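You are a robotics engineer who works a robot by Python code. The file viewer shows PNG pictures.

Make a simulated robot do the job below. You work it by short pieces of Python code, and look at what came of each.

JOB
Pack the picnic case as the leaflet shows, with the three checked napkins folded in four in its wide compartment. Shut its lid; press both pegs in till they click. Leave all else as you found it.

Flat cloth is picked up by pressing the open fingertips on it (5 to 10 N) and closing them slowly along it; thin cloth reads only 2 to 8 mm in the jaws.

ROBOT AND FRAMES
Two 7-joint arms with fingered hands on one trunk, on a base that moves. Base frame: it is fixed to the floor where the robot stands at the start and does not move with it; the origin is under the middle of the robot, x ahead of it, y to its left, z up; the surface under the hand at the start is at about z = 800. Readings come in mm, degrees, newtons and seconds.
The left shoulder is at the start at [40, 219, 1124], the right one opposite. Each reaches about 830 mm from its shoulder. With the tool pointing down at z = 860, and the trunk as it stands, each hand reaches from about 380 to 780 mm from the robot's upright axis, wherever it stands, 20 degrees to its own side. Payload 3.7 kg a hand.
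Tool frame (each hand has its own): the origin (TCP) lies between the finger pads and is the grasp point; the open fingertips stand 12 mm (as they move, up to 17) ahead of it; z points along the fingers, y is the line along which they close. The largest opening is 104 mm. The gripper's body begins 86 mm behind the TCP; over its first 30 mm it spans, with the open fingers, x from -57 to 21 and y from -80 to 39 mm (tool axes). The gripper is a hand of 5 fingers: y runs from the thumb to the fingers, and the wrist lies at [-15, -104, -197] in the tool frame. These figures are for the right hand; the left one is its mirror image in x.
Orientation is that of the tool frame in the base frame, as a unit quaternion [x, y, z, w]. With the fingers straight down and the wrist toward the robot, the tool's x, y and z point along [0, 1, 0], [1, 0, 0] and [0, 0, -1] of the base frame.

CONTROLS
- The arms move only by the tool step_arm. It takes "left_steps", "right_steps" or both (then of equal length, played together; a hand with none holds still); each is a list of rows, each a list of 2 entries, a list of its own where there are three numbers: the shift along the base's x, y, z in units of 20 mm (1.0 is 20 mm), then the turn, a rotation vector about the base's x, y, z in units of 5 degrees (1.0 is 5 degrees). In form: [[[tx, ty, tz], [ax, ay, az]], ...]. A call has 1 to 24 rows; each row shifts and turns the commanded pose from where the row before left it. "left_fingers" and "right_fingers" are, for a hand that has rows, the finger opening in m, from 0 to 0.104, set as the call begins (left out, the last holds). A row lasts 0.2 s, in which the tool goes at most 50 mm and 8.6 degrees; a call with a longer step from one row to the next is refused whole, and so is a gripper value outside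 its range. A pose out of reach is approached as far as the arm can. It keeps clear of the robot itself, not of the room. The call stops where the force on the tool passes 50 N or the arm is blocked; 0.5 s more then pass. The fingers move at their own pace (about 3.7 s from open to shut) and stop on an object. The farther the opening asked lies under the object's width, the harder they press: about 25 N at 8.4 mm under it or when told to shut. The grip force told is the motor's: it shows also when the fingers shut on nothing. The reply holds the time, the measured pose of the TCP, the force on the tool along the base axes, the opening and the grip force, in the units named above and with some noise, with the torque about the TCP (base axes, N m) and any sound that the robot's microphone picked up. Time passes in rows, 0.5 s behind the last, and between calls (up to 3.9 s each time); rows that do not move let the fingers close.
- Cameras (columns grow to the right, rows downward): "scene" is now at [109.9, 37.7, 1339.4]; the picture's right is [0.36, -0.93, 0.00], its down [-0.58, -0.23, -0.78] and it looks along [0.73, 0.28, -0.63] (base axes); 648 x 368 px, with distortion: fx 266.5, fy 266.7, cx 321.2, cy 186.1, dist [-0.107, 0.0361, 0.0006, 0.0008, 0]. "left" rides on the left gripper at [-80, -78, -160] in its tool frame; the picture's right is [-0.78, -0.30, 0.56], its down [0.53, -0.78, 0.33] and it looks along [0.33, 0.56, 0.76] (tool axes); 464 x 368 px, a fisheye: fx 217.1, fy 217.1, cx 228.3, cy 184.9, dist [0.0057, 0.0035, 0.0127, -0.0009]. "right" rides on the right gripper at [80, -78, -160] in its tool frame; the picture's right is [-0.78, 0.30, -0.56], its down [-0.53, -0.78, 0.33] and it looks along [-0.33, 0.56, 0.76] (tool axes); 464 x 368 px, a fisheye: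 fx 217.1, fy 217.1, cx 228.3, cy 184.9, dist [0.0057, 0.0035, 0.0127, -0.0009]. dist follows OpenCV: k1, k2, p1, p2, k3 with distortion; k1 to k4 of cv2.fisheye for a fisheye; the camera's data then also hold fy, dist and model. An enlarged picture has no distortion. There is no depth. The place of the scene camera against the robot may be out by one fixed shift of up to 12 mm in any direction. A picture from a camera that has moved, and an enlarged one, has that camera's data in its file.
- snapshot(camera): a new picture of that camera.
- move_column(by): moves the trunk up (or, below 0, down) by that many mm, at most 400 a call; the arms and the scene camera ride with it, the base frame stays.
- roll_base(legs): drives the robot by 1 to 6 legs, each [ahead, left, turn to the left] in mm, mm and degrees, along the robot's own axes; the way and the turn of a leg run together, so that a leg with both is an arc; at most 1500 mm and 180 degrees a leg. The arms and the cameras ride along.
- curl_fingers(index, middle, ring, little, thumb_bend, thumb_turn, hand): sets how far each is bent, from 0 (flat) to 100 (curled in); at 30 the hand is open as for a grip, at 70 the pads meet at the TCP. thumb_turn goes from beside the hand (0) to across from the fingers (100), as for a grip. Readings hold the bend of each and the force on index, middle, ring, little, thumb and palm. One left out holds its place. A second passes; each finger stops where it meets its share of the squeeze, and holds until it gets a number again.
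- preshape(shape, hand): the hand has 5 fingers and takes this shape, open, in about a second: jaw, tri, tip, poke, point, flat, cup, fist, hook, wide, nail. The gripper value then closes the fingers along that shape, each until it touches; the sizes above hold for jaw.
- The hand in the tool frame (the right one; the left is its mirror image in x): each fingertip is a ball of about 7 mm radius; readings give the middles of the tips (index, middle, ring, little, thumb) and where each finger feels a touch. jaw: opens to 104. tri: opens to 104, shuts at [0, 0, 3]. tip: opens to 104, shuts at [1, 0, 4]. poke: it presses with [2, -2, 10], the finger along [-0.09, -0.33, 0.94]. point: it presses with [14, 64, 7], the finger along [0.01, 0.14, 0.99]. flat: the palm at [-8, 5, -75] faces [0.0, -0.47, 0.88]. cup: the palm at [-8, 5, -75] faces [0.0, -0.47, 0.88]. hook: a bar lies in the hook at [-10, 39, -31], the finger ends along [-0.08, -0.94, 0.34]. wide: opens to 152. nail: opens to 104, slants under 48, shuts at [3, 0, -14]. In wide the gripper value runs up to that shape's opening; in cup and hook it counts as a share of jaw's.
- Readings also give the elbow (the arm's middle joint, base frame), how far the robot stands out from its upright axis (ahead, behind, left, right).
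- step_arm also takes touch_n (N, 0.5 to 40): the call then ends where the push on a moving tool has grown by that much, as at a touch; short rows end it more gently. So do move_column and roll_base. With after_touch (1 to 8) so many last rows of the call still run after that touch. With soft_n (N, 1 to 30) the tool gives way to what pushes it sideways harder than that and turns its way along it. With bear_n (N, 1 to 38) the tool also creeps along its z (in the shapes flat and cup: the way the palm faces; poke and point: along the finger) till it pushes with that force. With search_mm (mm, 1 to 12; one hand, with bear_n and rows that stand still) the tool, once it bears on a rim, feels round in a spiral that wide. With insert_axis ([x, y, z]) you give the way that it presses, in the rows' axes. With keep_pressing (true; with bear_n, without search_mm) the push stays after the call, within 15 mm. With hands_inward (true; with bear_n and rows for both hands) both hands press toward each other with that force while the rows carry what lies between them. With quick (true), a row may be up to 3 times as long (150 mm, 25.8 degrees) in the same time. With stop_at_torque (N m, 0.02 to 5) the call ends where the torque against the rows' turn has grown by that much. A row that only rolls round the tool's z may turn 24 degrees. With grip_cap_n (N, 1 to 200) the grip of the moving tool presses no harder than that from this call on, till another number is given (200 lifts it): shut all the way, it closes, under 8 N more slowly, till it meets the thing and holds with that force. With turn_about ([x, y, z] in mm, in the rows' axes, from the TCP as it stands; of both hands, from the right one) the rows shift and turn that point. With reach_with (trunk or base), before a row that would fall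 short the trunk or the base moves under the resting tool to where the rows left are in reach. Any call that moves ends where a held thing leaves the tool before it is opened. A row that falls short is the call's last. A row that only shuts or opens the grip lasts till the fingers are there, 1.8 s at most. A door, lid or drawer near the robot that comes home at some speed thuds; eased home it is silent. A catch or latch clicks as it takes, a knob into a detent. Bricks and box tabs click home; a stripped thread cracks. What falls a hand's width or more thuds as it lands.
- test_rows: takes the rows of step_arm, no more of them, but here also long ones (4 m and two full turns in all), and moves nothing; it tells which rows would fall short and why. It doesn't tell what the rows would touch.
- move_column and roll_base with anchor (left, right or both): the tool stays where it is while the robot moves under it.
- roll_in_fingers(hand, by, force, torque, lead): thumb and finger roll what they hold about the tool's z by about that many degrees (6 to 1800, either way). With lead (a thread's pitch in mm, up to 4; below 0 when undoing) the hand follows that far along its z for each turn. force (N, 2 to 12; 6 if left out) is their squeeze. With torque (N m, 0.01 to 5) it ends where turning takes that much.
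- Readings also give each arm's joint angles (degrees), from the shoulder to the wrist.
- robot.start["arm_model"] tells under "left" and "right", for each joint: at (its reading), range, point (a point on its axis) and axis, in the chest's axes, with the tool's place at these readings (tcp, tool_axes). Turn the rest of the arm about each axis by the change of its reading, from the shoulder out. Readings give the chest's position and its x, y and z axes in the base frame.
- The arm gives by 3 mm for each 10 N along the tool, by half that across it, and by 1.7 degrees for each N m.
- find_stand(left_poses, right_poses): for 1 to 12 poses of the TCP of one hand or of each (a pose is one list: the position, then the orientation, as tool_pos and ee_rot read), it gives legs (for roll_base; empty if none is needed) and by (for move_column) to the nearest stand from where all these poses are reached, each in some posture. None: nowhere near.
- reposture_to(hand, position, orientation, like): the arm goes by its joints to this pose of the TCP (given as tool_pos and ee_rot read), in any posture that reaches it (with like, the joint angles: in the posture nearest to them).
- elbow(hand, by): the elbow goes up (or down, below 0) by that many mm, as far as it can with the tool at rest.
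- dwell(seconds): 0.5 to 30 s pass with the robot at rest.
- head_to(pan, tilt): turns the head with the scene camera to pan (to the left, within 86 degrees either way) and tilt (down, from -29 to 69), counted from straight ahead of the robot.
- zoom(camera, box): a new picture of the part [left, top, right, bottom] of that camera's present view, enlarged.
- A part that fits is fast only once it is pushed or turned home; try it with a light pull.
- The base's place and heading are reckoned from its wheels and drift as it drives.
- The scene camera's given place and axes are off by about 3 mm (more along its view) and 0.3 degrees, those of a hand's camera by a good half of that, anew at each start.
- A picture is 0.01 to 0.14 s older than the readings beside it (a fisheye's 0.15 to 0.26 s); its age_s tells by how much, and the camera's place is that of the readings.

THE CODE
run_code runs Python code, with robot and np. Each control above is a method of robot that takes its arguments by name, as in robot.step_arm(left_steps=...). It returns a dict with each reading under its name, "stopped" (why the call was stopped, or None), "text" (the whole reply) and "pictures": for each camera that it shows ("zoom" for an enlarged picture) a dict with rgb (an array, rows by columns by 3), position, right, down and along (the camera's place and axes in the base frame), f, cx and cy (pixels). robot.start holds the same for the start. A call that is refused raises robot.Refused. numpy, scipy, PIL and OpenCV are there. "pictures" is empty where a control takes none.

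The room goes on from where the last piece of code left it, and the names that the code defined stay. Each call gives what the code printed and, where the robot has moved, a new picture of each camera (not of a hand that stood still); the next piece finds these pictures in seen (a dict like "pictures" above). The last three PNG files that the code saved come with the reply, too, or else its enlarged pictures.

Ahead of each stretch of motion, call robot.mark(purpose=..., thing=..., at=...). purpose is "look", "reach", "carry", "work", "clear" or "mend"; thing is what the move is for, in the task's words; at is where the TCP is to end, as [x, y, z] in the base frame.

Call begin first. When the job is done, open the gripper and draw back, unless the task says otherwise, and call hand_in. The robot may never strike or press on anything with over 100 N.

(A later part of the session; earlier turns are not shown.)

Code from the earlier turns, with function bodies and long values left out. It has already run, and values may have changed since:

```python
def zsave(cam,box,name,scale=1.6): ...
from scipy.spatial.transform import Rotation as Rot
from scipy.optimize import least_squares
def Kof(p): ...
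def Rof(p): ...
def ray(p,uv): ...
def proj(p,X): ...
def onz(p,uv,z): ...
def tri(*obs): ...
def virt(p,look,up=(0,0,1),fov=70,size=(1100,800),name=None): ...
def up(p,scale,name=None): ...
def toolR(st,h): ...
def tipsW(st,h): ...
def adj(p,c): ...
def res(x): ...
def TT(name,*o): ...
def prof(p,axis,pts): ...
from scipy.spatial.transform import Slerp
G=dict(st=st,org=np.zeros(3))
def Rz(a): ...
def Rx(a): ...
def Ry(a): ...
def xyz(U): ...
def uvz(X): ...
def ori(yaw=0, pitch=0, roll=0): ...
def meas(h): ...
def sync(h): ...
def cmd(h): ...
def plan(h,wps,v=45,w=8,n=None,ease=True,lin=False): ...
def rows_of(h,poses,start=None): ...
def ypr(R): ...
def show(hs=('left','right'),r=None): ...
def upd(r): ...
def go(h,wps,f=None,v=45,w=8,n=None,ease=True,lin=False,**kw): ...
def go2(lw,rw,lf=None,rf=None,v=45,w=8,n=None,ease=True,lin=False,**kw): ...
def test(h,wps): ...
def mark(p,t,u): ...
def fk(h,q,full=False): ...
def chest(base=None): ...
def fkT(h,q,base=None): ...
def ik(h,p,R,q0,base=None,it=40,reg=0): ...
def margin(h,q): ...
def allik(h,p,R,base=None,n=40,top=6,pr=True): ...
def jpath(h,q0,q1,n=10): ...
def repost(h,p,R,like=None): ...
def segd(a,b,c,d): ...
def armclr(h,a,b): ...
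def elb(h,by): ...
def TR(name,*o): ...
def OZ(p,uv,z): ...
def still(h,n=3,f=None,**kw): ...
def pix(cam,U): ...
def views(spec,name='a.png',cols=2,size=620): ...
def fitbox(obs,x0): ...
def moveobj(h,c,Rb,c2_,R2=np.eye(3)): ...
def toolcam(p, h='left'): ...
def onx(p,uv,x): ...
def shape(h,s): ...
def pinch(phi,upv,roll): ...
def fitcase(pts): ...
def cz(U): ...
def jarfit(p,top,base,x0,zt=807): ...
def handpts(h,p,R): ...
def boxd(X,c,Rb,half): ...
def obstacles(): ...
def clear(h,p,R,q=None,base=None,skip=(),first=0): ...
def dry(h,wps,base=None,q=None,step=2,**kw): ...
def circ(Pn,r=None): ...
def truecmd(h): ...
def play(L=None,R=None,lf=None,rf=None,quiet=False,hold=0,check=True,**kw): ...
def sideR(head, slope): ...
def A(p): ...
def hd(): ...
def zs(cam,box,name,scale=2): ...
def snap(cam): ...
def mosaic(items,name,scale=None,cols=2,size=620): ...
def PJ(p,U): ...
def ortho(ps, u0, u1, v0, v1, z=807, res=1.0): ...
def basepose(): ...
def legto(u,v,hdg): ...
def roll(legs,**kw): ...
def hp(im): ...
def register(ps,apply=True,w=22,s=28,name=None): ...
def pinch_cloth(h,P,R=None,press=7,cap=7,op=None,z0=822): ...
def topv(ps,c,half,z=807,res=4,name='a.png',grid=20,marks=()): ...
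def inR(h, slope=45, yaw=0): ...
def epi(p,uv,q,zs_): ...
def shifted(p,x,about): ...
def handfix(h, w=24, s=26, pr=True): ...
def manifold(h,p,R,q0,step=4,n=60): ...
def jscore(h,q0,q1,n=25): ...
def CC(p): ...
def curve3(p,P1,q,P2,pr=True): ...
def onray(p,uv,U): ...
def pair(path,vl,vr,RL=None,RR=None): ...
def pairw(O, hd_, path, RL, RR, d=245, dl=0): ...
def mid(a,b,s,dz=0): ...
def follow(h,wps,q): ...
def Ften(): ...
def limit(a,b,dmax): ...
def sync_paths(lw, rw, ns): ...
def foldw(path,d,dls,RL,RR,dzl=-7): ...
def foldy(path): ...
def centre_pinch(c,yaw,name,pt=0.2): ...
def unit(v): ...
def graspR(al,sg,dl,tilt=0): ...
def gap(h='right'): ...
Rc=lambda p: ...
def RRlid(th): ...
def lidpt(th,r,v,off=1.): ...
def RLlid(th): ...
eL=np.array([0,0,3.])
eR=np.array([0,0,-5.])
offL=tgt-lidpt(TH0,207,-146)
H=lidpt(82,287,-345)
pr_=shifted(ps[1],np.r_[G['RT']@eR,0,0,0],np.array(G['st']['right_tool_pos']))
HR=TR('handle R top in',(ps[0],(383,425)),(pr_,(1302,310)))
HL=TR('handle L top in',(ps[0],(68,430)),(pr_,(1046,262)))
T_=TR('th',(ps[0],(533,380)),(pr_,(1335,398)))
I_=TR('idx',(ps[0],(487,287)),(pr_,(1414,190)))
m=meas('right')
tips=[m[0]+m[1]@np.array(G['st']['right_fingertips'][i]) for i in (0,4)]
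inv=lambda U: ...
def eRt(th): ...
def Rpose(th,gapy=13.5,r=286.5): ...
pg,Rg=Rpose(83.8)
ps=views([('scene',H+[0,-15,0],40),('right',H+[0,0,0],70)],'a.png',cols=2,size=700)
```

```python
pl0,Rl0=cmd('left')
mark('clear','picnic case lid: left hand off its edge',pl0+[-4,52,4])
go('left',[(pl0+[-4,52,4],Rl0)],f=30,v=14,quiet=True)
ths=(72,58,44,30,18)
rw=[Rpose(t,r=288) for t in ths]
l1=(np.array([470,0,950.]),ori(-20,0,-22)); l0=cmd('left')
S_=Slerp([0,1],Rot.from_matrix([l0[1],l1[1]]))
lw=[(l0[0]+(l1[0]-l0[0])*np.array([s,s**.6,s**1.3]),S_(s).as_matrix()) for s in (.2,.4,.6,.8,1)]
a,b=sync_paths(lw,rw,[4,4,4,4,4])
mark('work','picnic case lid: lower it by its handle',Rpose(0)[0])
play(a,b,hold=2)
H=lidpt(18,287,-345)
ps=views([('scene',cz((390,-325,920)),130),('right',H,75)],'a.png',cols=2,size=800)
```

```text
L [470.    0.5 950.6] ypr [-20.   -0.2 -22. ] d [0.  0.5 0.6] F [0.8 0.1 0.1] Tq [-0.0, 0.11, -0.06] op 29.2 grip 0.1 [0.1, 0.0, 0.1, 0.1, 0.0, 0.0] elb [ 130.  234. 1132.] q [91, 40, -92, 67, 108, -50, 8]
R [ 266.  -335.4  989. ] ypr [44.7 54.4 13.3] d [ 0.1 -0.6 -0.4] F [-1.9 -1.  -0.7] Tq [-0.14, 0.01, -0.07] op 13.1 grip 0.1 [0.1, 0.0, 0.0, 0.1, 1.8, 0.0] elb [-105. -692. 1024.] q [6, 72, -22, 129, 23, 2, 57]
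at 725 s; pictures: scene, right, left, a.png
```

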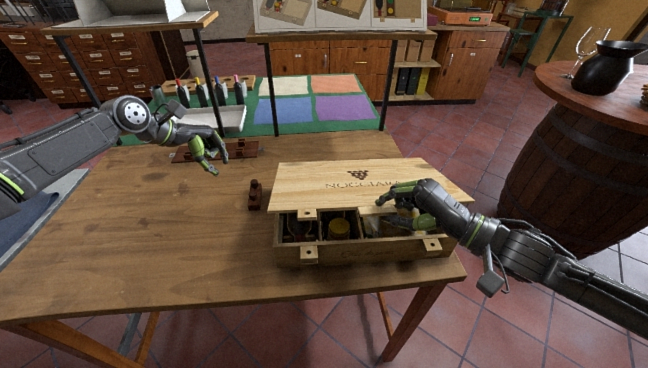

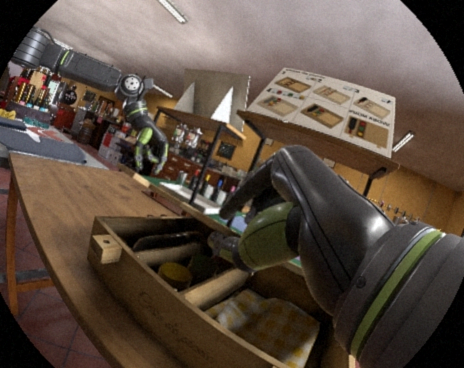

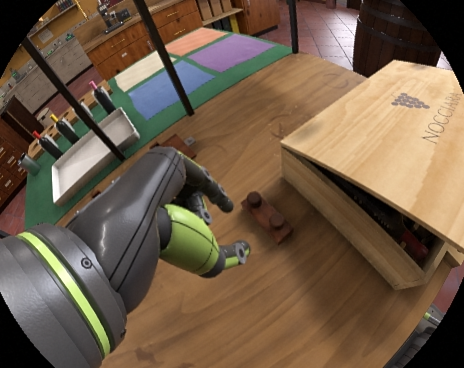

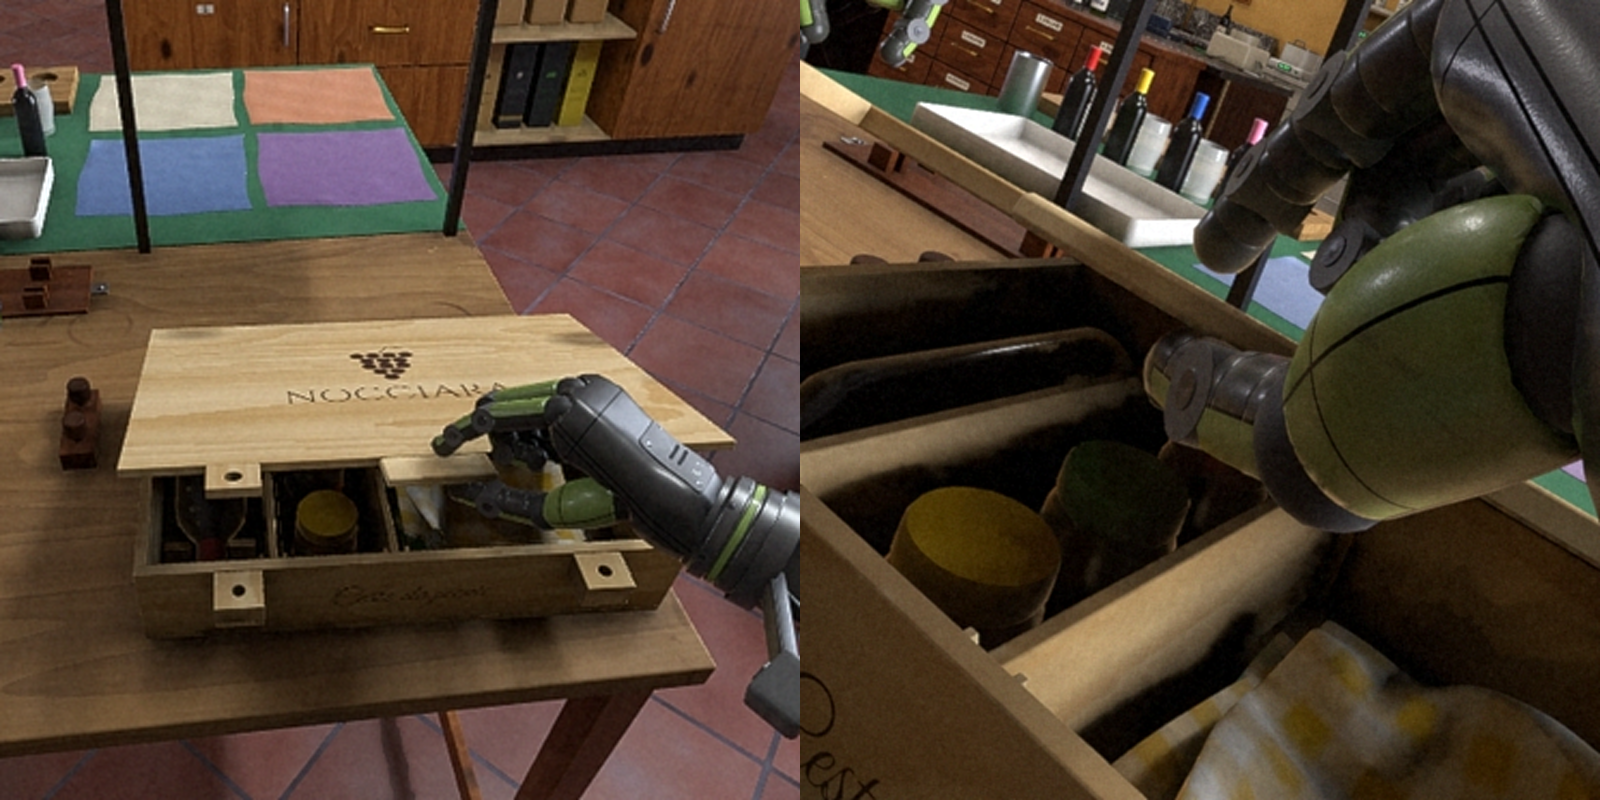

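```python
ps=views([('scene',H+[0,10,-10],32),('right',H+[0,10,-5],60)],'a.png',cols=2,size=850)
```

```text
at 725 s; pictures: a.png
```

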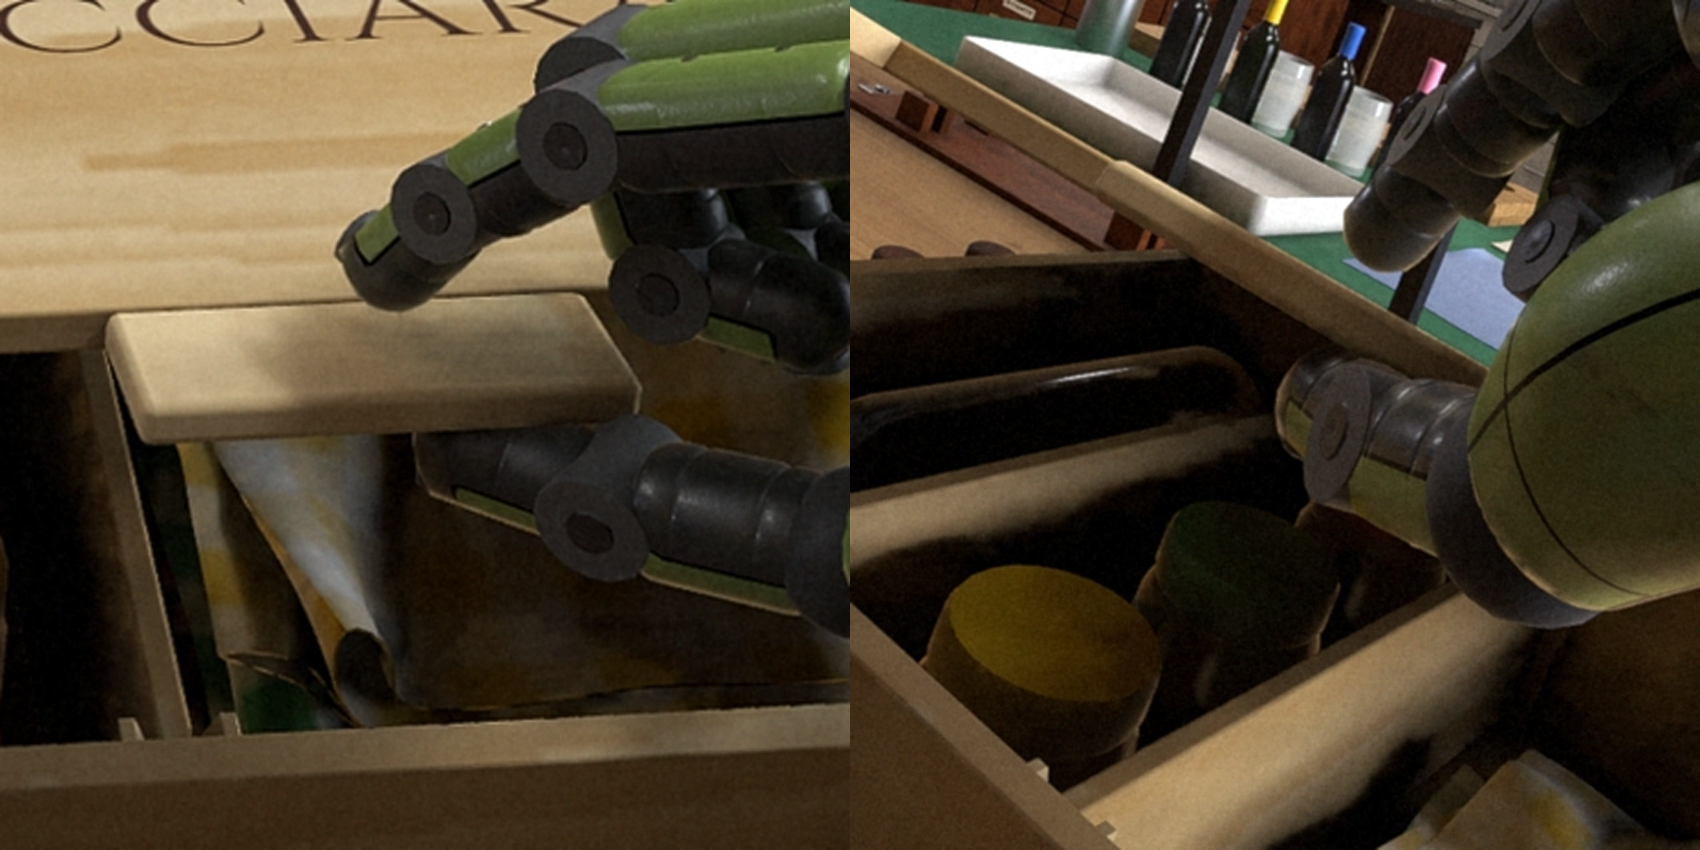

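```python
pr_=shifted(ps[1],np.r_[G['RT']@eRt(18),0,0,0],np.array(G['st']['right_tool_pos']))
def pol(X): n=inv(X); d=n-[529.5,0,889.5]; return n.round(1),'r',np.hypot(d[0],d[2]).round(1),'th',np.degrees(np.arctan2(d[2],-d[0])).round(1)
for n,a,b in (('handle L front low',(143,443),(1098,195)),('thumb',(465,452),(1322,395)),('index',(390,262),(1385,228)),('thumb joint',(590,532),(1333,437))):
    print(pol(TR(n,(ps[0],a),(pr_,b))))
m=meas('right'); print([pol(m[0]+eRt(18)+m[1]@np.array(G['st']['right_fingertips'][i])) for i in (0,4)])
for t in (8,0): p,R=Rpose(t,r=288); q,e=ik('right',p,R,np.array(G['st']['right_joint angles'])); print(p.round(),q.round(),clear('right',p,R,q,first=3,skip=('lid','tabs')))
```

```text
handle L front low [ 257.9 -288.7  978. ] [0.7 0.7]
(array([ 249.1, -293.9,  978. ]), 'r', np.float64(294.1), 'th', np.float64(17.5))
thumb [ 258.4 -335.5  969.1] [0.2 0.2]
(array([ 251.8, -340.7,  969.1]), 'r', np.float64(288.9), 'th', np.float64(16.0))
index [ 276.7 -326.8  989.8] [0.4 0.4]
(array([ 269.7, -331.2,  989.8]), 'r', np.float64(278.5), 'th', np.float64(21.1))
thumb joint [ 239.9 -347.   972.1] [0.1 0.1]
(array([ 233.9, -353. ,  972.1]), 'r', np.float64(307.0), 'th', np.float64(15.6))
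[(array([ 267.8, -330.9,  991.6]), 'r', np.float64(280.9), 'th', np.float64(21.3)), (array([ 252.4, -341.2,  968.2]), 'r', np.float64(288.0), 'th', np.float64(15.8))]
[ 255. -334.  940.] [ -5.  64. -19. 126.  14.   9.  47.] {'case': (52, 5)}
[ 252. -333.  900.] [ -8.  57. -20. 120.   7.  16.  41.] {'case': (32, 4)}
at 725 s; pictures: none, as the robot has not moved
```

```python
ths=[17.3,15.6,13.4,11.1,8.9,6.9,5.2,3.8,2.7,1.9,1.3,.8,.4,0,-.4,-.7]
r=play(None,[Rpose(t,r=287) for t in ths],hold=2)
print(r['text'][-400:])
ps=views([('scene',cz((390,-325,890)),125),('right',lidpt(0,280,-300),90),('scene',cz((245,-198,890)),26),('left',cz((330,-140,880)),80)],'a.png',cols=2,size=760)
```

```text
R [ 253.1 -334.7  896.3] ypr [45.6 60.6 -0.3] d [ 0.1 -1.3 -0.4] F [-3.1 -0.6 -0.4] Tq [-0.15, 0.06, -0.07] op 12.6 grip 0.0 [0.1, 0.0, 0.1, 0.0, 2.3, 0.1] elb [-141. -655.  949.] q [-9, 57, -20, 119, 9, 18, 38]
 17.9, 38.3]
right_elbow: [114.9, -658.0, 949.0]
right joints allow a turn about the tool's z of: [100.0, -230.0]
trunk travel left (down, up): [-365.0, 107.0]
robot x, y, heading: [-89.7, -221.7, 21.1]
stands out: [700.0, 370.0, 470.0, 560.0]
chest position: [-87.4, -219.6, 1126.9]
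chest axes: [[0.933, 0.3599, -0.0014], [-0.3599, 0.933, 0.0003], [0.0014, 0.0003, 1.0]]
head pan, tilt: [-5.9, 42.1]
at 729 s; pictures: scene, right, a.png
```

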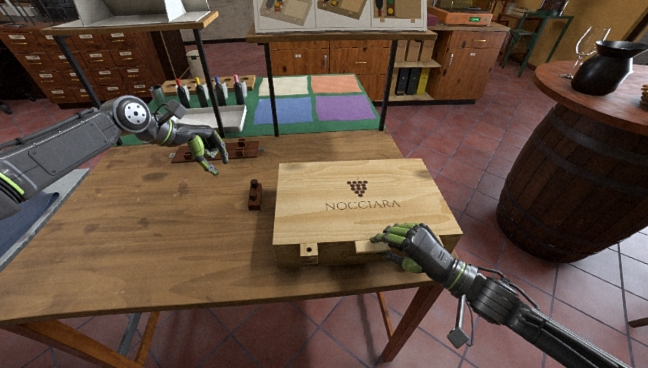

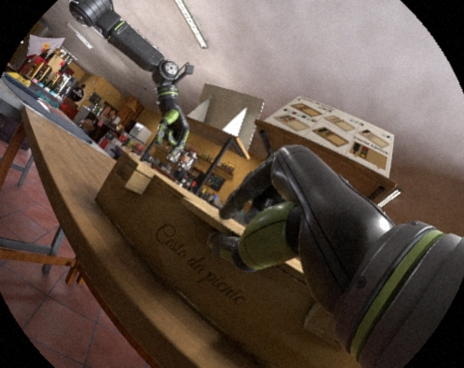

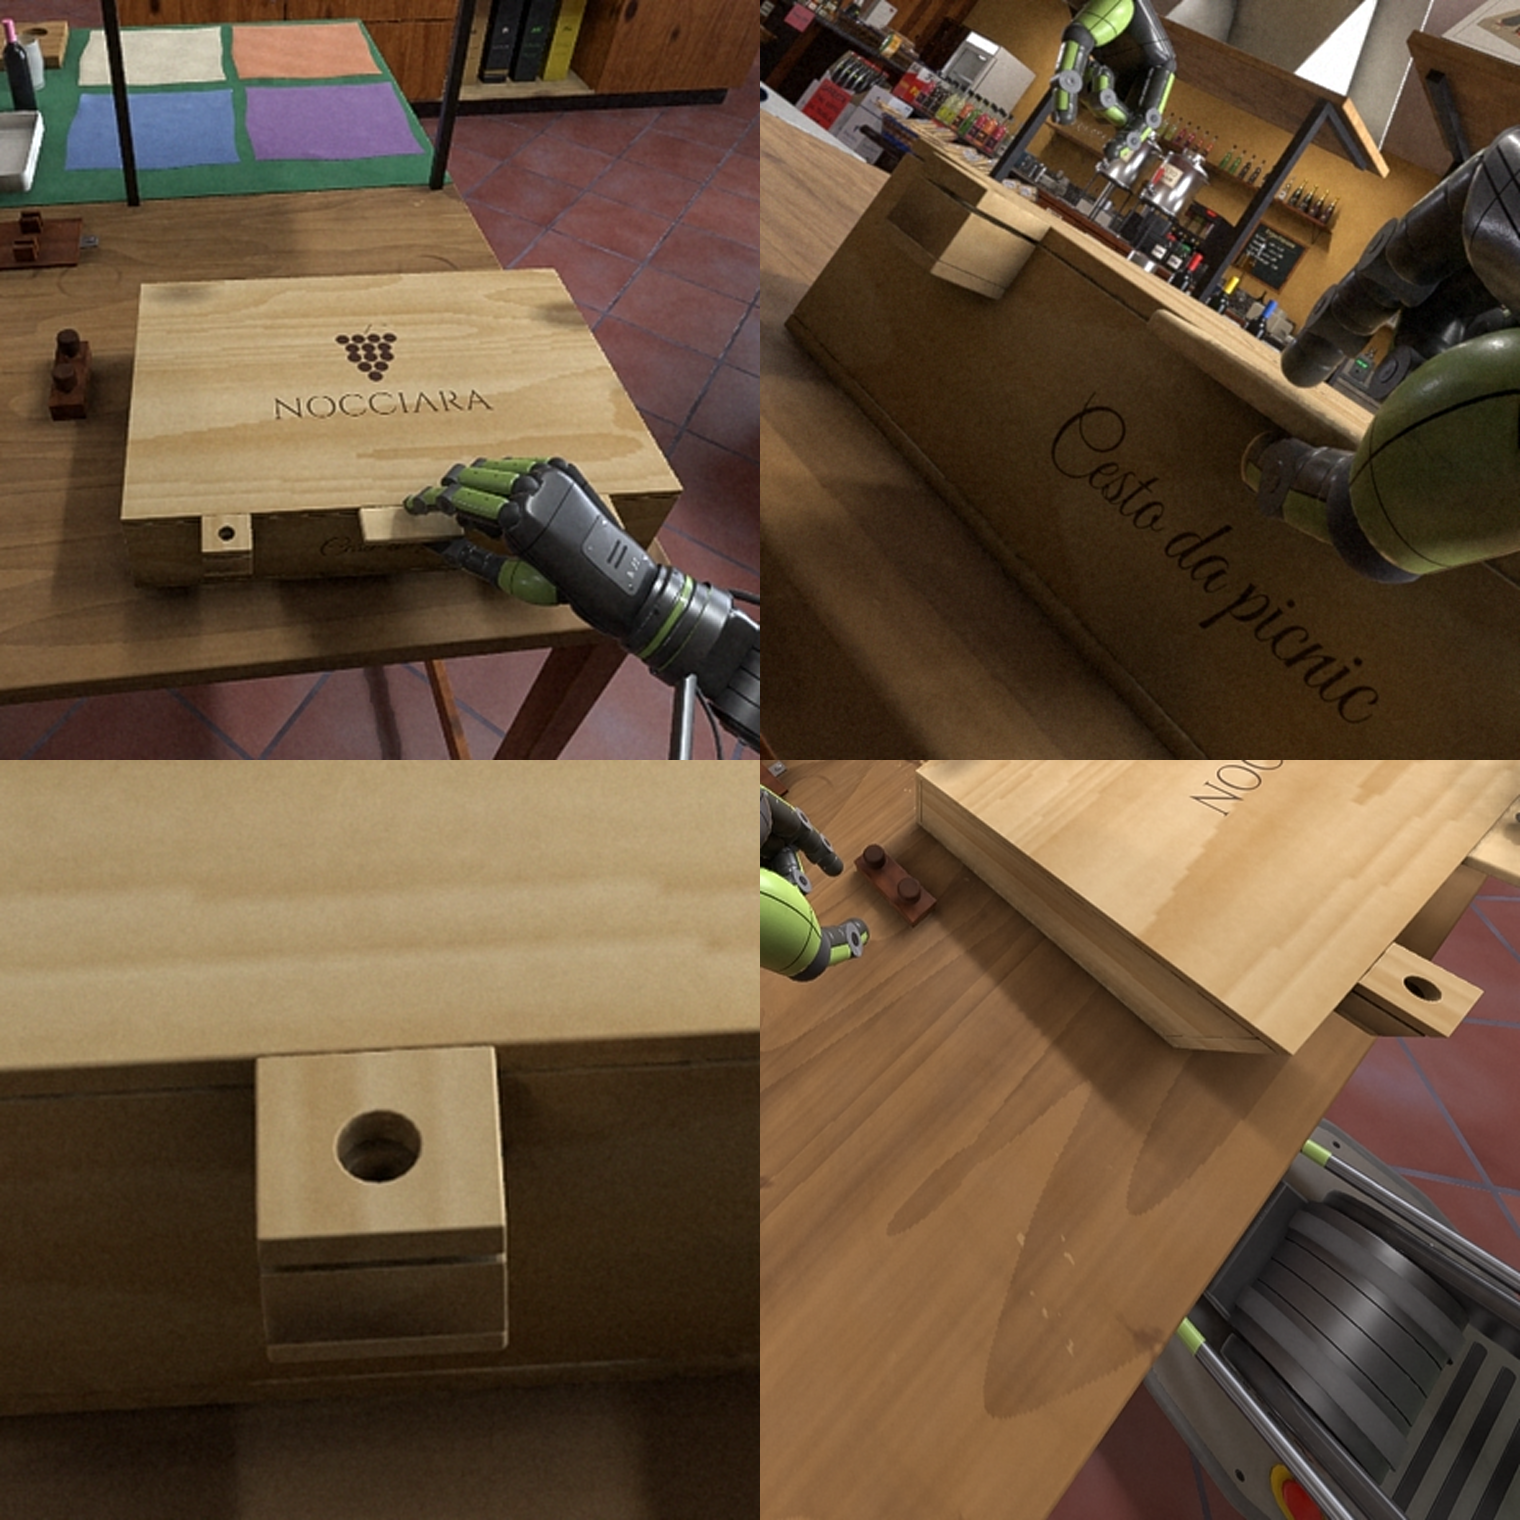

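```python
p0,R0=cmd('right')
r=go('right',[(p0+[-2,0,-2],R0)],f=26,n=4,ease=False,hold=2,check=False)
print([l for l in r['text'].split('\n') if 'sound' in l.lower() or 'heard' in l.lower()])
ps=views([('right',lidpt(0,280,-260),60),('scene',cz((245,-198,890)),26)],'a.png',cols=2,size=760)
```

```text
R [ 250.8 -334.7  894.7] ypr [45.7 60.6 -0.4] d [-0.1 -1.3 -0. ] F [-1.5 -0.7  1. ] Tq [-0.15, 0.05, -0.08] op 23.9 grip 0.1 [0.0, 0.0, 0.1, 0.1, 0.0, 0.1] elb [-142. -656.  949.] q [-9, 57, -20, 119, 9, 18, 38]
[]
at 731 s; pictures: scene, right, a.png
```

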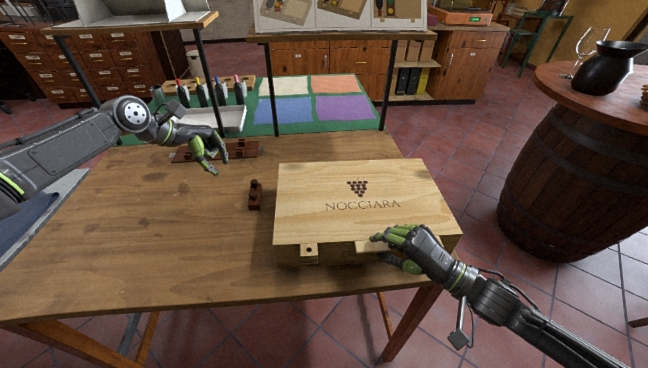

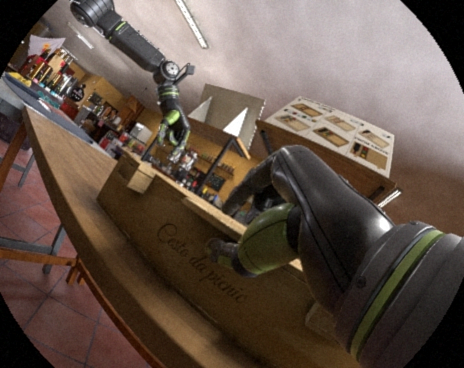

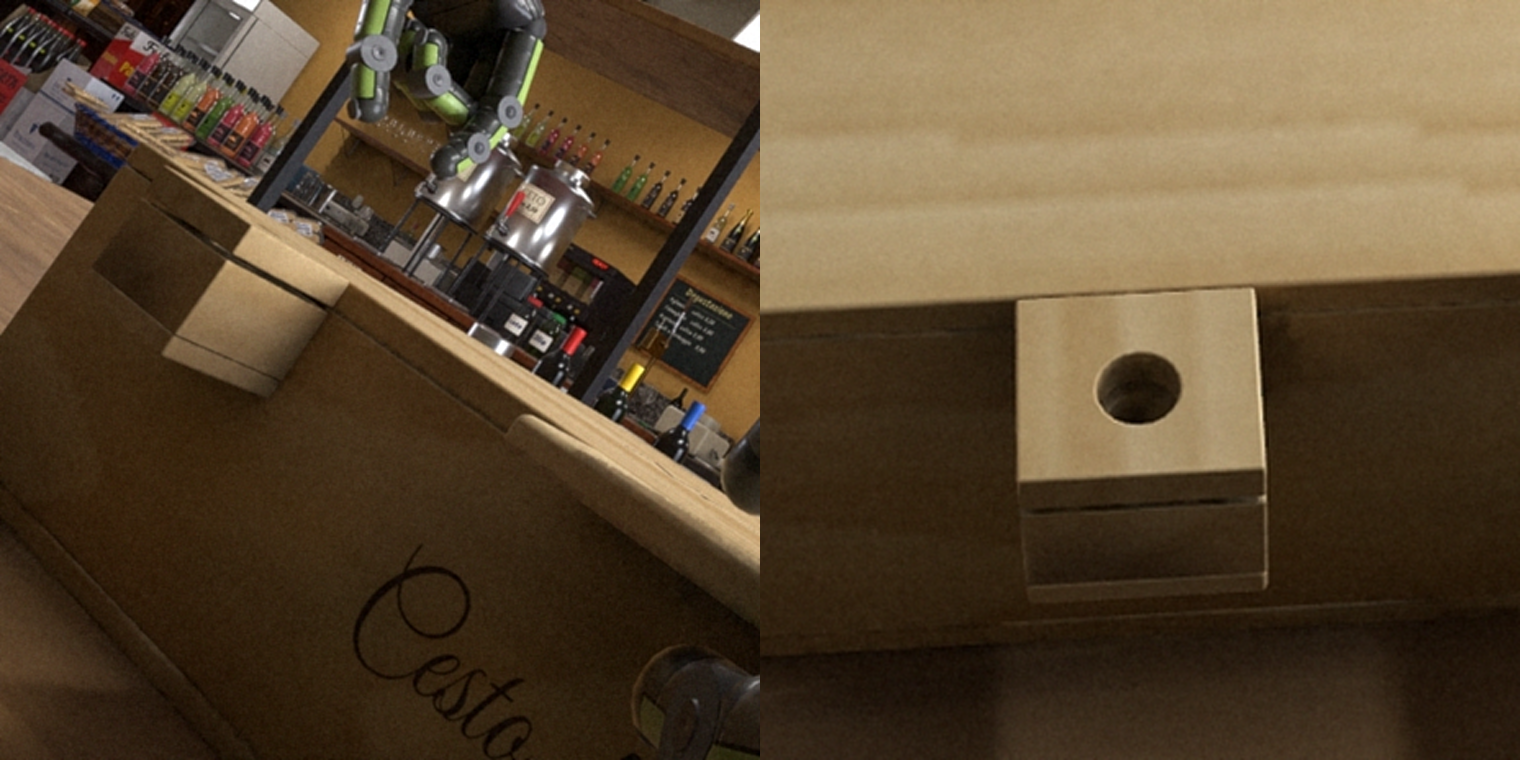

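```python
G['lidopen']=False
fl=handfix('left')
ps=views([('scene',(503,-55,835),22),('left',(503,-55,835),40)],'a.png',cols=2,size=900)
```

```text
left marks 3 shift [3.3 1.  0.3] turn [0.7 0.1 1.7] res [0.3 1.2 9.2]
at 731 s; pictures: a.png
```

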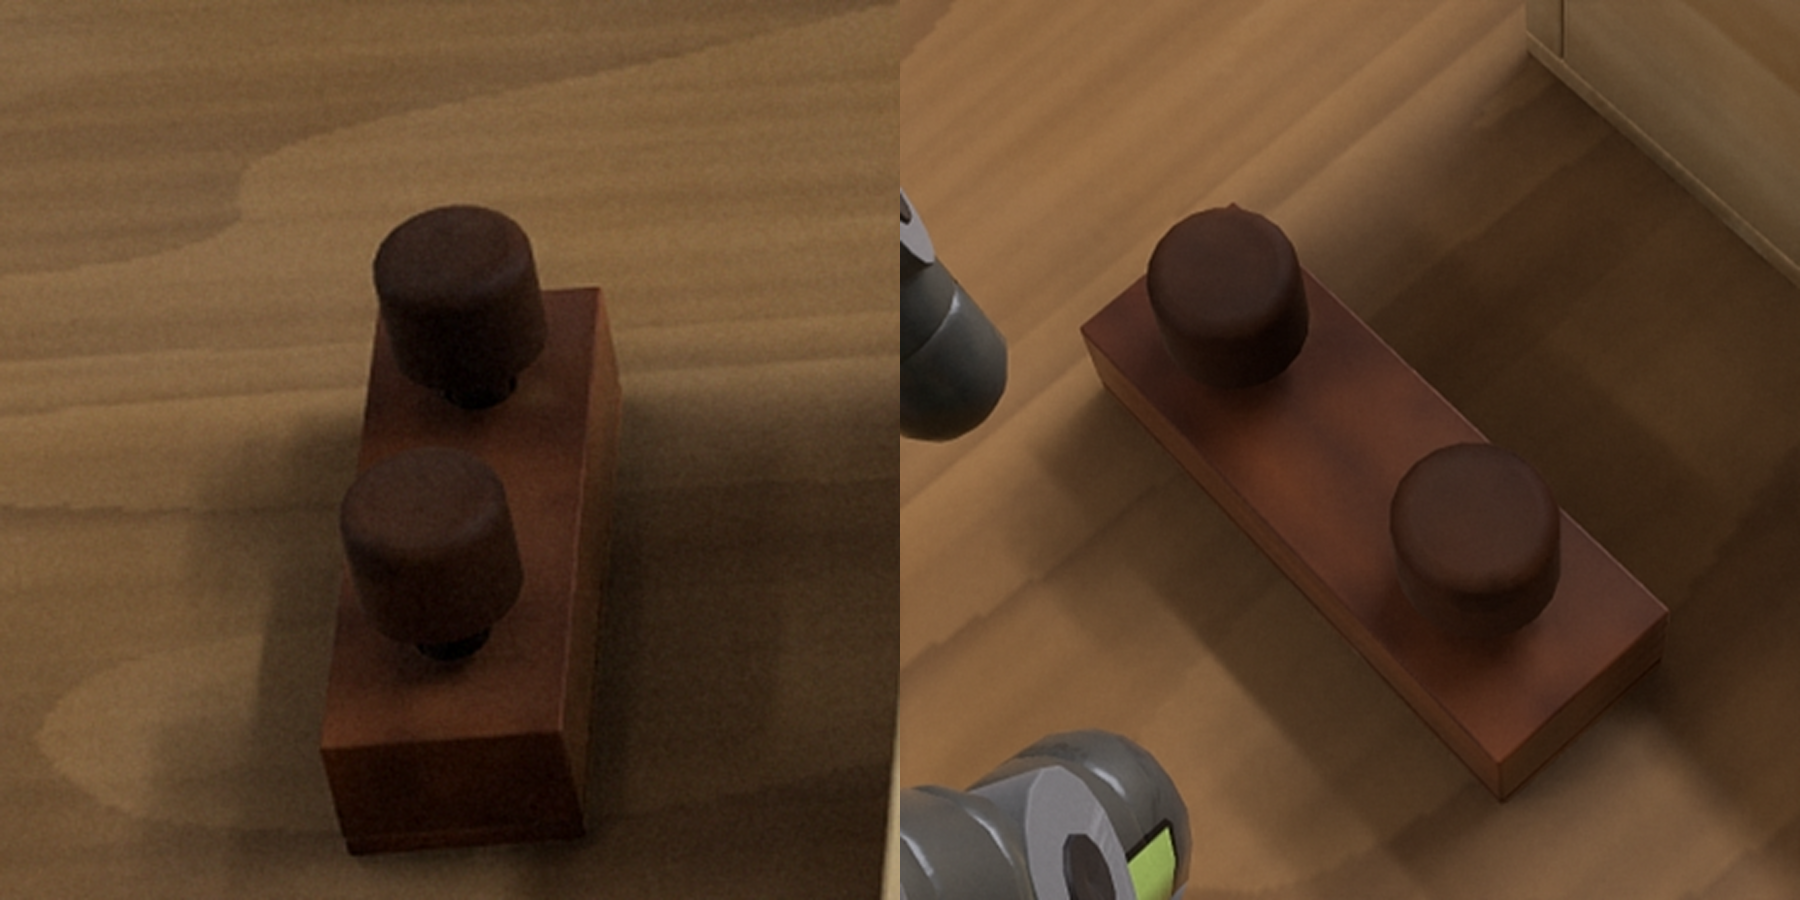

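```python
ab=np.array(G['st']['left_tool_pos'])
for e_ in ((0,0,3),(-3,1,5)):
    pl_=shifted(ps[1],np.r_[G['RT']@np.array(e_,float),0,0,0],ab); print(e_)
    for n,a,b in (('FL',(323,748),(1502,762)),('FR',(560,730),(1667,609)),('BR',(600,289),(1233,204)),('FL low',(350,855),(1503,800)),('peg1 top',(425,505),(1474,513)),('peg2 top',(453,260),(1224,268))): TR(n,(ps[0],a),(pl_,b))
for z in (848,851,854): print(z,OZ(ps[0],(341,520),z),OZ(ps[0],(510,500),z),OZ(ps[0],(425,505),z))
P1=OZ(ps[0],(425,505),852)
for dz in (0,-10,-14,-16,-18,-24): print(dz,PJ(ps[0],P1+[-10.5,0,dz]).round(),PJ(ps[0],P1+[-4.7,0,dz]).round())
```

```text
(0, 0, 3)
FL [456.8 -41.8 827.4] [0.2 0.2]
FR [457.3 -72.4 826.9] [0.2 0.2]
BR [544.2 -72.5 827.9] [0.2 0.2]
FL low [457.3 -41.8 806.6] [0.5 0.5]
peg1 top [476.8 -57.4 851. ] [0.2 0.2]
peg2 top [525.1 -57.6 852. ] [0.4 0.4]
(-3, 1, 5)
FL [454.4 -41.6 829.3] [0.7 0.7]
FR [454.8 -72.2 828.7] [0.7 0.7]
BR [542.2 -72.3 829.1] [0.9 0.9]
FL low [454.8 -41.6 808.5] [0.4 0.4]
peg1 top [474.4 -57.2 852.5] [0.6 0.6]
peg2 top [523.1 -57.4 853.1] [0.3 0.3]
848 [478.2 -45.7 848. ] [479.6 -67.6 848. ] [479.9 -56.5 848. ]
851 [474.9 -46.6 851. ] [476.3 -68.3 851. ] [476.6 -57.3 851. ]
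854 [471.7 -47.4 854. ] [473.1 -69.  854. ] [473.4 -58.  854. ]
0 [418. 561.] [422. 530.]
-10 [431. 615.] [435. 584.]
-14 [437. 637.] [440. 606.]
-16 [439. 648.] [443. 617.]
-18 [442. 658.] [445. 628.]
-24 [450. 690.] [453. 659.]
at 731 s; pictures: none, as the robot has not moved
```

```python
PEG=[np.array([476.8,-57.4,851.]),np.array([525.1,-57.6,851.5])]
mark('reach','first peg',PEG[0]-[0,0,7])
shape('left','tri')
qL=np.array(G['st']['left_joint angles']); qR=np.array(G['st']['right_joint angles'])
for n,(p,R) in dict(peg1=(PEG[0]-[0,0,7],ori(-55)),hR=((241,-448,935),ori(-70)),hR2=((241,-448,935),ori(-85)),hL=((253,-192,935),ori(-55)),peg2=(PEG[1]-[0,0,7],ori(-55))).items():
    q,e,m_=follow('left',[(p,R)],qL); print(n,e,m_,q.round(),fkT('left',q)[2][3].round(),clear('left',p,R,q,first=3))
p0,R0=cmd('right')
rw=[(p0+[-26,-27,1],R0),((200,-440,945),ori(52,56,0)),((255,-590,955),ori(62,52,0))]
dry('right',rw,step=2); test('right',rw)
s_=snap('scene'); print('barrel',uvz(onz(A(s_),(536,68),1000)),uvz(onz(A(s_),(600,96),1000)),uvz(onz(A(s_),(500,225),0)),uvz(onz(A(s_),(560,260),0)))
```

```text
[[-8.0, 55.8, 3.1], [8.7, 53.4, 4.0], [25.5, -6.7, -54.8], [36.4, -8.6, -61.5], [-0.9, -59.0, 1.7]] 94.0
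peg1 0 49 [ 81.  26. -90.  54. 106. -50. -35.] [ 166.  160. 1084.] {'case': (33, 3), 'pegs': (12, 3), 'table': (57, 3)}
hR 0 9 [ 98. -14. -98.  71.  88. -47.  20.] [ 174.  -57. 1166.] {}
hR2 0 9 [ 93. -14. -93.  65.  99. -51.  -7.] [ 175.  -58. 1144.] {}
hL 0 28 [ 101.   31. -102.  116.   74.  -49.   39.] [ 153.  187. 1180.] {}
peg2 0 15 [ 81.   8. -84.  17. 113. -59. -56.] [ 188.   65. 1081.] {'case': (36, 3), 'pegs': (13, 3), 'table': (57, 3)}
[ 236. -347.  895.] e 0 m 24 {'case': (11, 0), 'table': (41, 2)}
[ 203. -415.  933.] e 0 m 18 {'case': (56, 0)}
[ 209. -498.  951.] e 0 m 3 {'case': (58, 2)}
[ 246. -577.  955.] e 0 m 2 {}
[ 255. -590.  955.] e 0 m 0 {}
right every row is in reach
right fingertips at the last pose, as now bent (base frame): [[460.0, -438.0, 967.0], [463.0, -493.0, 980.0], [478.0, -504.0, 983.0], [489.0, -510.0, 986.0], [458.0, -463.0, 936.0]]
barrel [  982.6 -1234.8  1000. ] [  683.7 -1241.3  1000. ] [  907.3 -1497.9     0. ] [  603.4 -1713.      0. ]
at 732 s; pictures: scene, left
```

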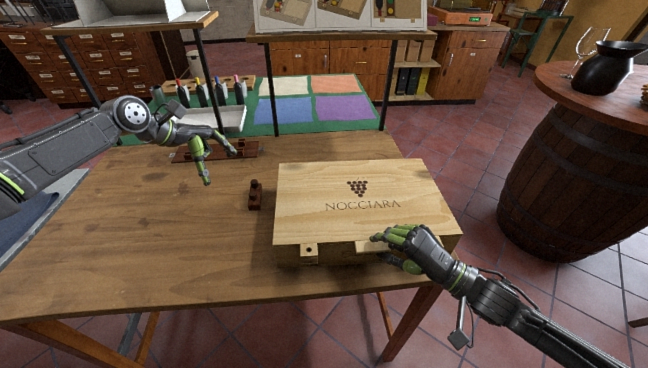

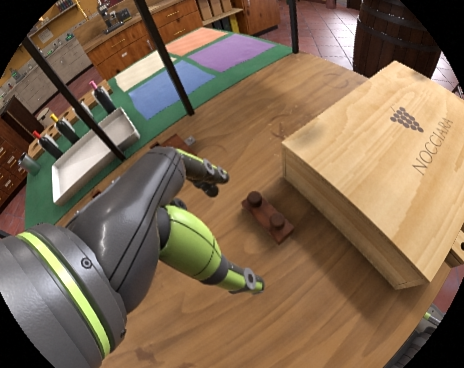

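```python
Rp=ori(-55)
rw=[(p0+[-26,-27,1],R0),((200,-450,950),ori(46,50,0)),((250,-590,980),ori(45,35,0))]
lw=[((474,-35,925),ori(-42,0,-8)),(PEG[0]-eL+[0,0,32],Rp)]
dry('right',rw,step=3)
go2(lw,rw,lf=36,v=26,w=7,hold=3)
print(G['st']['left_fingertips'])
ps=views([('scene',PEG[0]+[0,0,15],26),('left',PEG[0]+[0,0,10],60)],'a.png',cols=2,size=800)
```

```text
[ 236. -347.  895.] e 0 m 24 {'case': (11, 0), 'table': (41, 2)}
[ 200. -456.  952.] e 0 m 4 {}
[ 242. -577.  979.] e 0 m 1 {}
[ 250. -590.  980.] e 0 m 1 {}
L [477.  -57.4 880.1] ypr [-54.9   0.2  -0.1] d [ 0.2 -0.   0.1] F [0.5 0.2 0.5] Tq [0.01, 0.09, -0.04] op 36.9 grip 0.1 [0.0, 0.0, 0.0, 0.1, 0.0, 0.0] elb [ 165.  169. 1102.] q [85, 27, -90, 57, 106, -52, -32]
R [ 249.6 -591.5  979.6] ypr [45.  35.3  0. ] d [-0.4 -1.5 -0.4] F [-2.  -0.6  0.5] Tq [-0.03, -0.13, -0.12] op 23.9 grip 0.1 [0.1, 0.1, 0.1, 0.0, 0.0, 0.0] elb [-173. -702. 1069.] q [-44, 75, 47, 98, -36, 53, 109]
[[-8.1, 25.4, 4.3], [8.9, 25.1, 3.9], [25.5, -6.7, -54.8], [36.6, -8.4, -60.5], [1.0, -26.2, 3.3]]
at 735 s; pictures: scene, right, left, a.png
```

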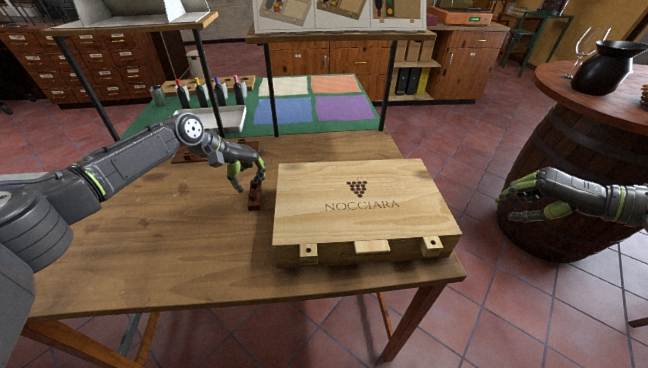

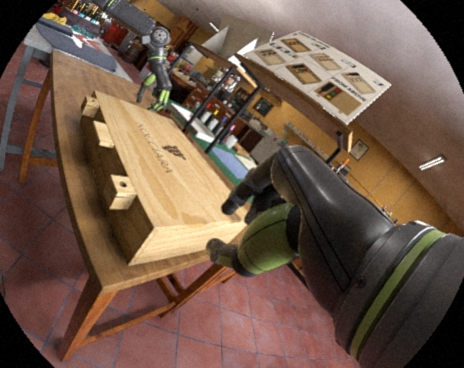

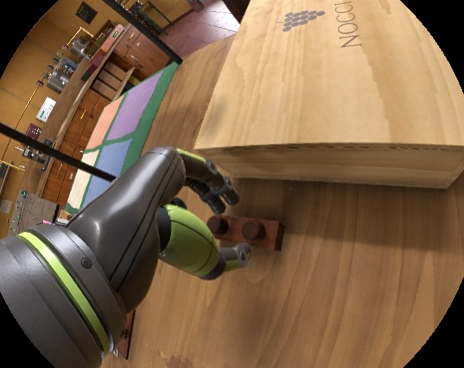

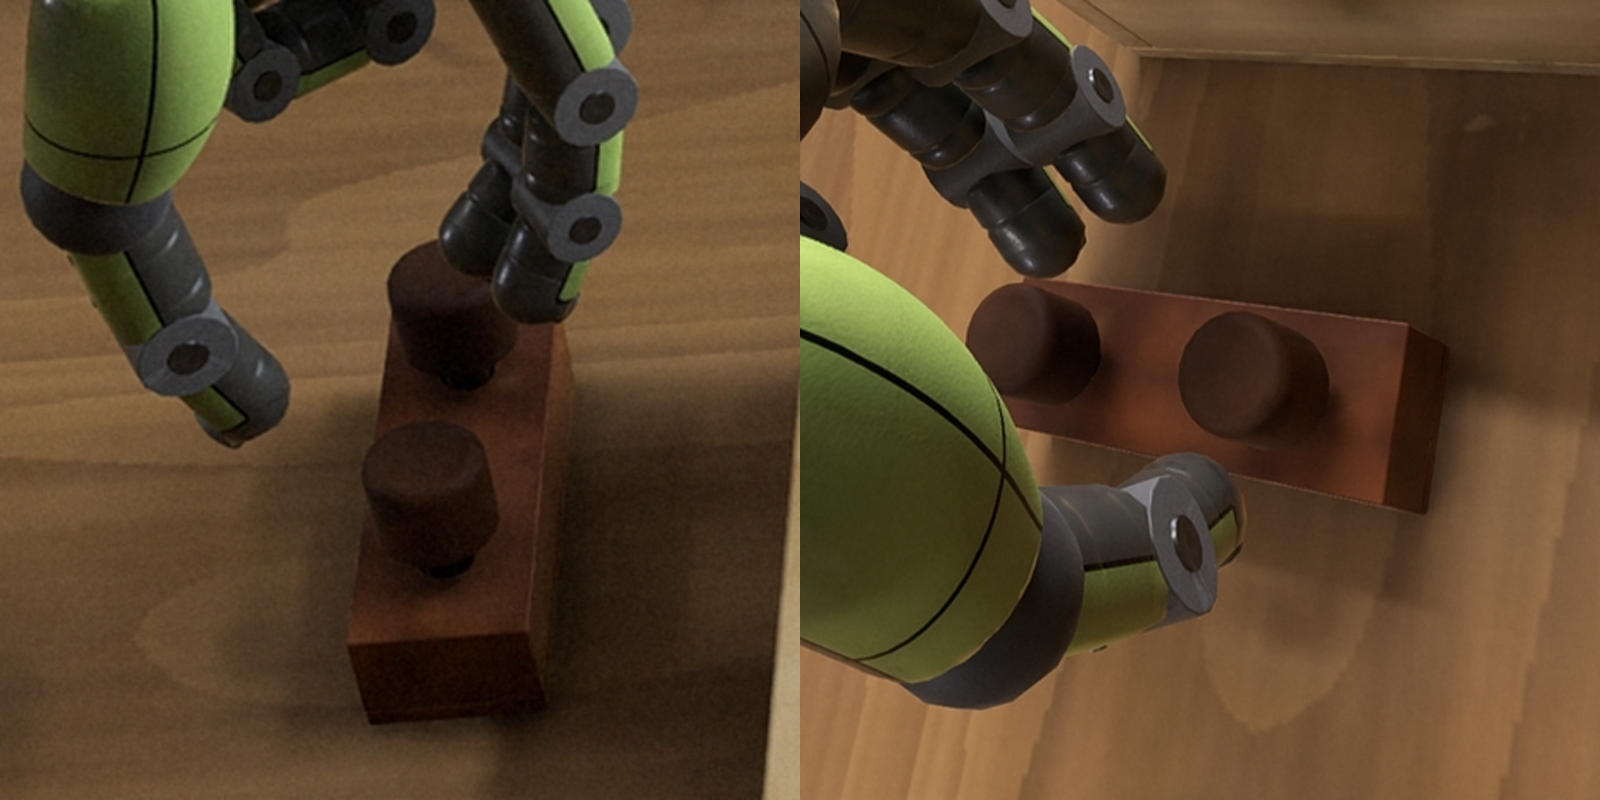

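```python
pl_=shifted(ps[1],np.r_[G['RT']@eL,0,0,0],np.array(G['st']['left_tool_pos']))
P_=TR('peg',(ps[0],(424,462)),(pl_,(1234,375)))
TR('FL',(ps[0],(349,644)),(pl_,(1383,503))); TR('FR',(ps[0],(527,630)),(pl_,(1409,324)))
I_=TR('idx',(ps[0],(532,286)),(pl_,(1122,180))); M_=TR('mid',(ps[0],(477,238)),(pl_,(1040,235))); T_=TR('th',(ps[0],(248,395)),(pl_,(1190,505)))
m=meas('left'); ft=np.array(G['st']['left_fingertips'])
errs=[X-(m[0]+m[1]@ft[i]) for X,i in ((I_,0),(M_,1),(T_,4))]; print(np.round(errs,1))
t0=m[0]+np.mean(errs,0); print('peg in tool',((P_-t0)@m[1]).round(1))
```

```text
peg [473.8 -57.9 854.1] [0.1 0.1]
FL [455.3 -42.8 829.7] [0.6 0.6]
FR [455.3 -73.2 829.6] [0.4 0.4]
idx [480.2 -81.1 886.9] [0. 0.]
mid [492.5 -71.2 888.2] [0. 0.]
th [457.9 -36.6 887.1] [0.5 0.5]
[[-4.8  1.8 11. ]
 [-6.3  1.7 11.9]
 [-5.  -1.2 10.4]]
peg in tool [ 1.1  2.1 37.1]
at 735 s; pictures: none, as the robot has not moved
```

```python
def handshift(p,h,obs,pr=True):
    ab=np.array(G['st'][h+'_tool_pos'])
    f=lambda x:np.concatenate([PJ(shifted(p,np.r_[G['RT']@x,0,0,0],ab),X)-uv for X,uv in obs])
    s=least_squares(f,[0,0,3.]); 
    if pr: print('shift',s.x.round(1),'res px',f(s.x).round(1))
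    return s.x
e_=handshift(ps[1],'left',[((456.8,-41.8,827.4),(1383,503)),((457.3,-72.4,827),(1409,324)),((457.3,-41.8,807),(1427,513)),((457.3,-72.4,807),(1448,349)),(PEG[0],(1234,375)),(PEG[1],(1013,331))])
print([PJ(ps[1],m[0]+m[1]@ft[i]).round() for i in (0,1,4)],'seen (1122,180) (1040,235) (1190,505)')
print('peg in tool',((PEG[0]-m[0]-e_)@m[1]).round(1))
```

```text
shift [-0.4  1.7  5.5] res px [ 2.1 -0.3 -0.4  1.3 -1.2  0.3  0.2 -2.2 -0.5 -3.8 -0.4  5.1]
[array([1127.,  182.]), array([1045.,  236.]), array([1186.,  515.])] seen (1122,180) (1040,235) (1190,505)
peg in tool [-0.8  1.3 34.6]
at 735 s; pictures: none, as the robot has not moved
```

```python
p0=cmd('left')[0]; pg=p0+Rp@np.array([-.8,1,39.])
go('left',[(pg,Rp)],v=12,quiet=True)
still('left',6,f=0,grip_cap_n=22); print(G['st']['left_fingertips'])
mark('carry','first peg: out of its block',pg+[0,0,34])
go('left',[(pg+[0,0,34],Rp)],v=6,touch_n=10,hold=2)
ps=views([('scene',PEG[0]+[0,0,15],26),('left',PEG[0]+[0,0,20],60)],'a.png',cols=2,size=800)
```

```text
L [477.1 -58.7 841.8] ypr [-54.9   0.2  -0.1] d [ 0.4 -0.1  0.8] F [0.4 0.3 0.9] Tq [0.04, 0.09, -0.03] op 13.7 grip 15.4 [6.3, 8.6, 0.1, 0.0, 13.6, 0.0] elb [ 165.  164. 1080.] q [80, 26, -89, 54, 105, -50, -34]
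[[-9.3, 13.9, 3.5], [8.8, 13.2, 4.2], [24.7, -6.1, -65.7], [36.7, -7.5, -70.9], [-0.6, -13.6, 3.6]]
L [476.8 -58.5 875.8] ypr [-54.9   0.2  -0.1] d [0.1 0.1 0.8] F [0.6 0.4 0.5] Tq [-0.01, 0.11, -0.06] op 14.4 grip 15.1 [7.1, 10.3, 0.0, 0.1, 14.4, 0.1] elb [ 165.  168. 1096.] q [84, 27, -88, 57, 104, -53, -31]
at 742 s; pictures: scene, left, a.png
```

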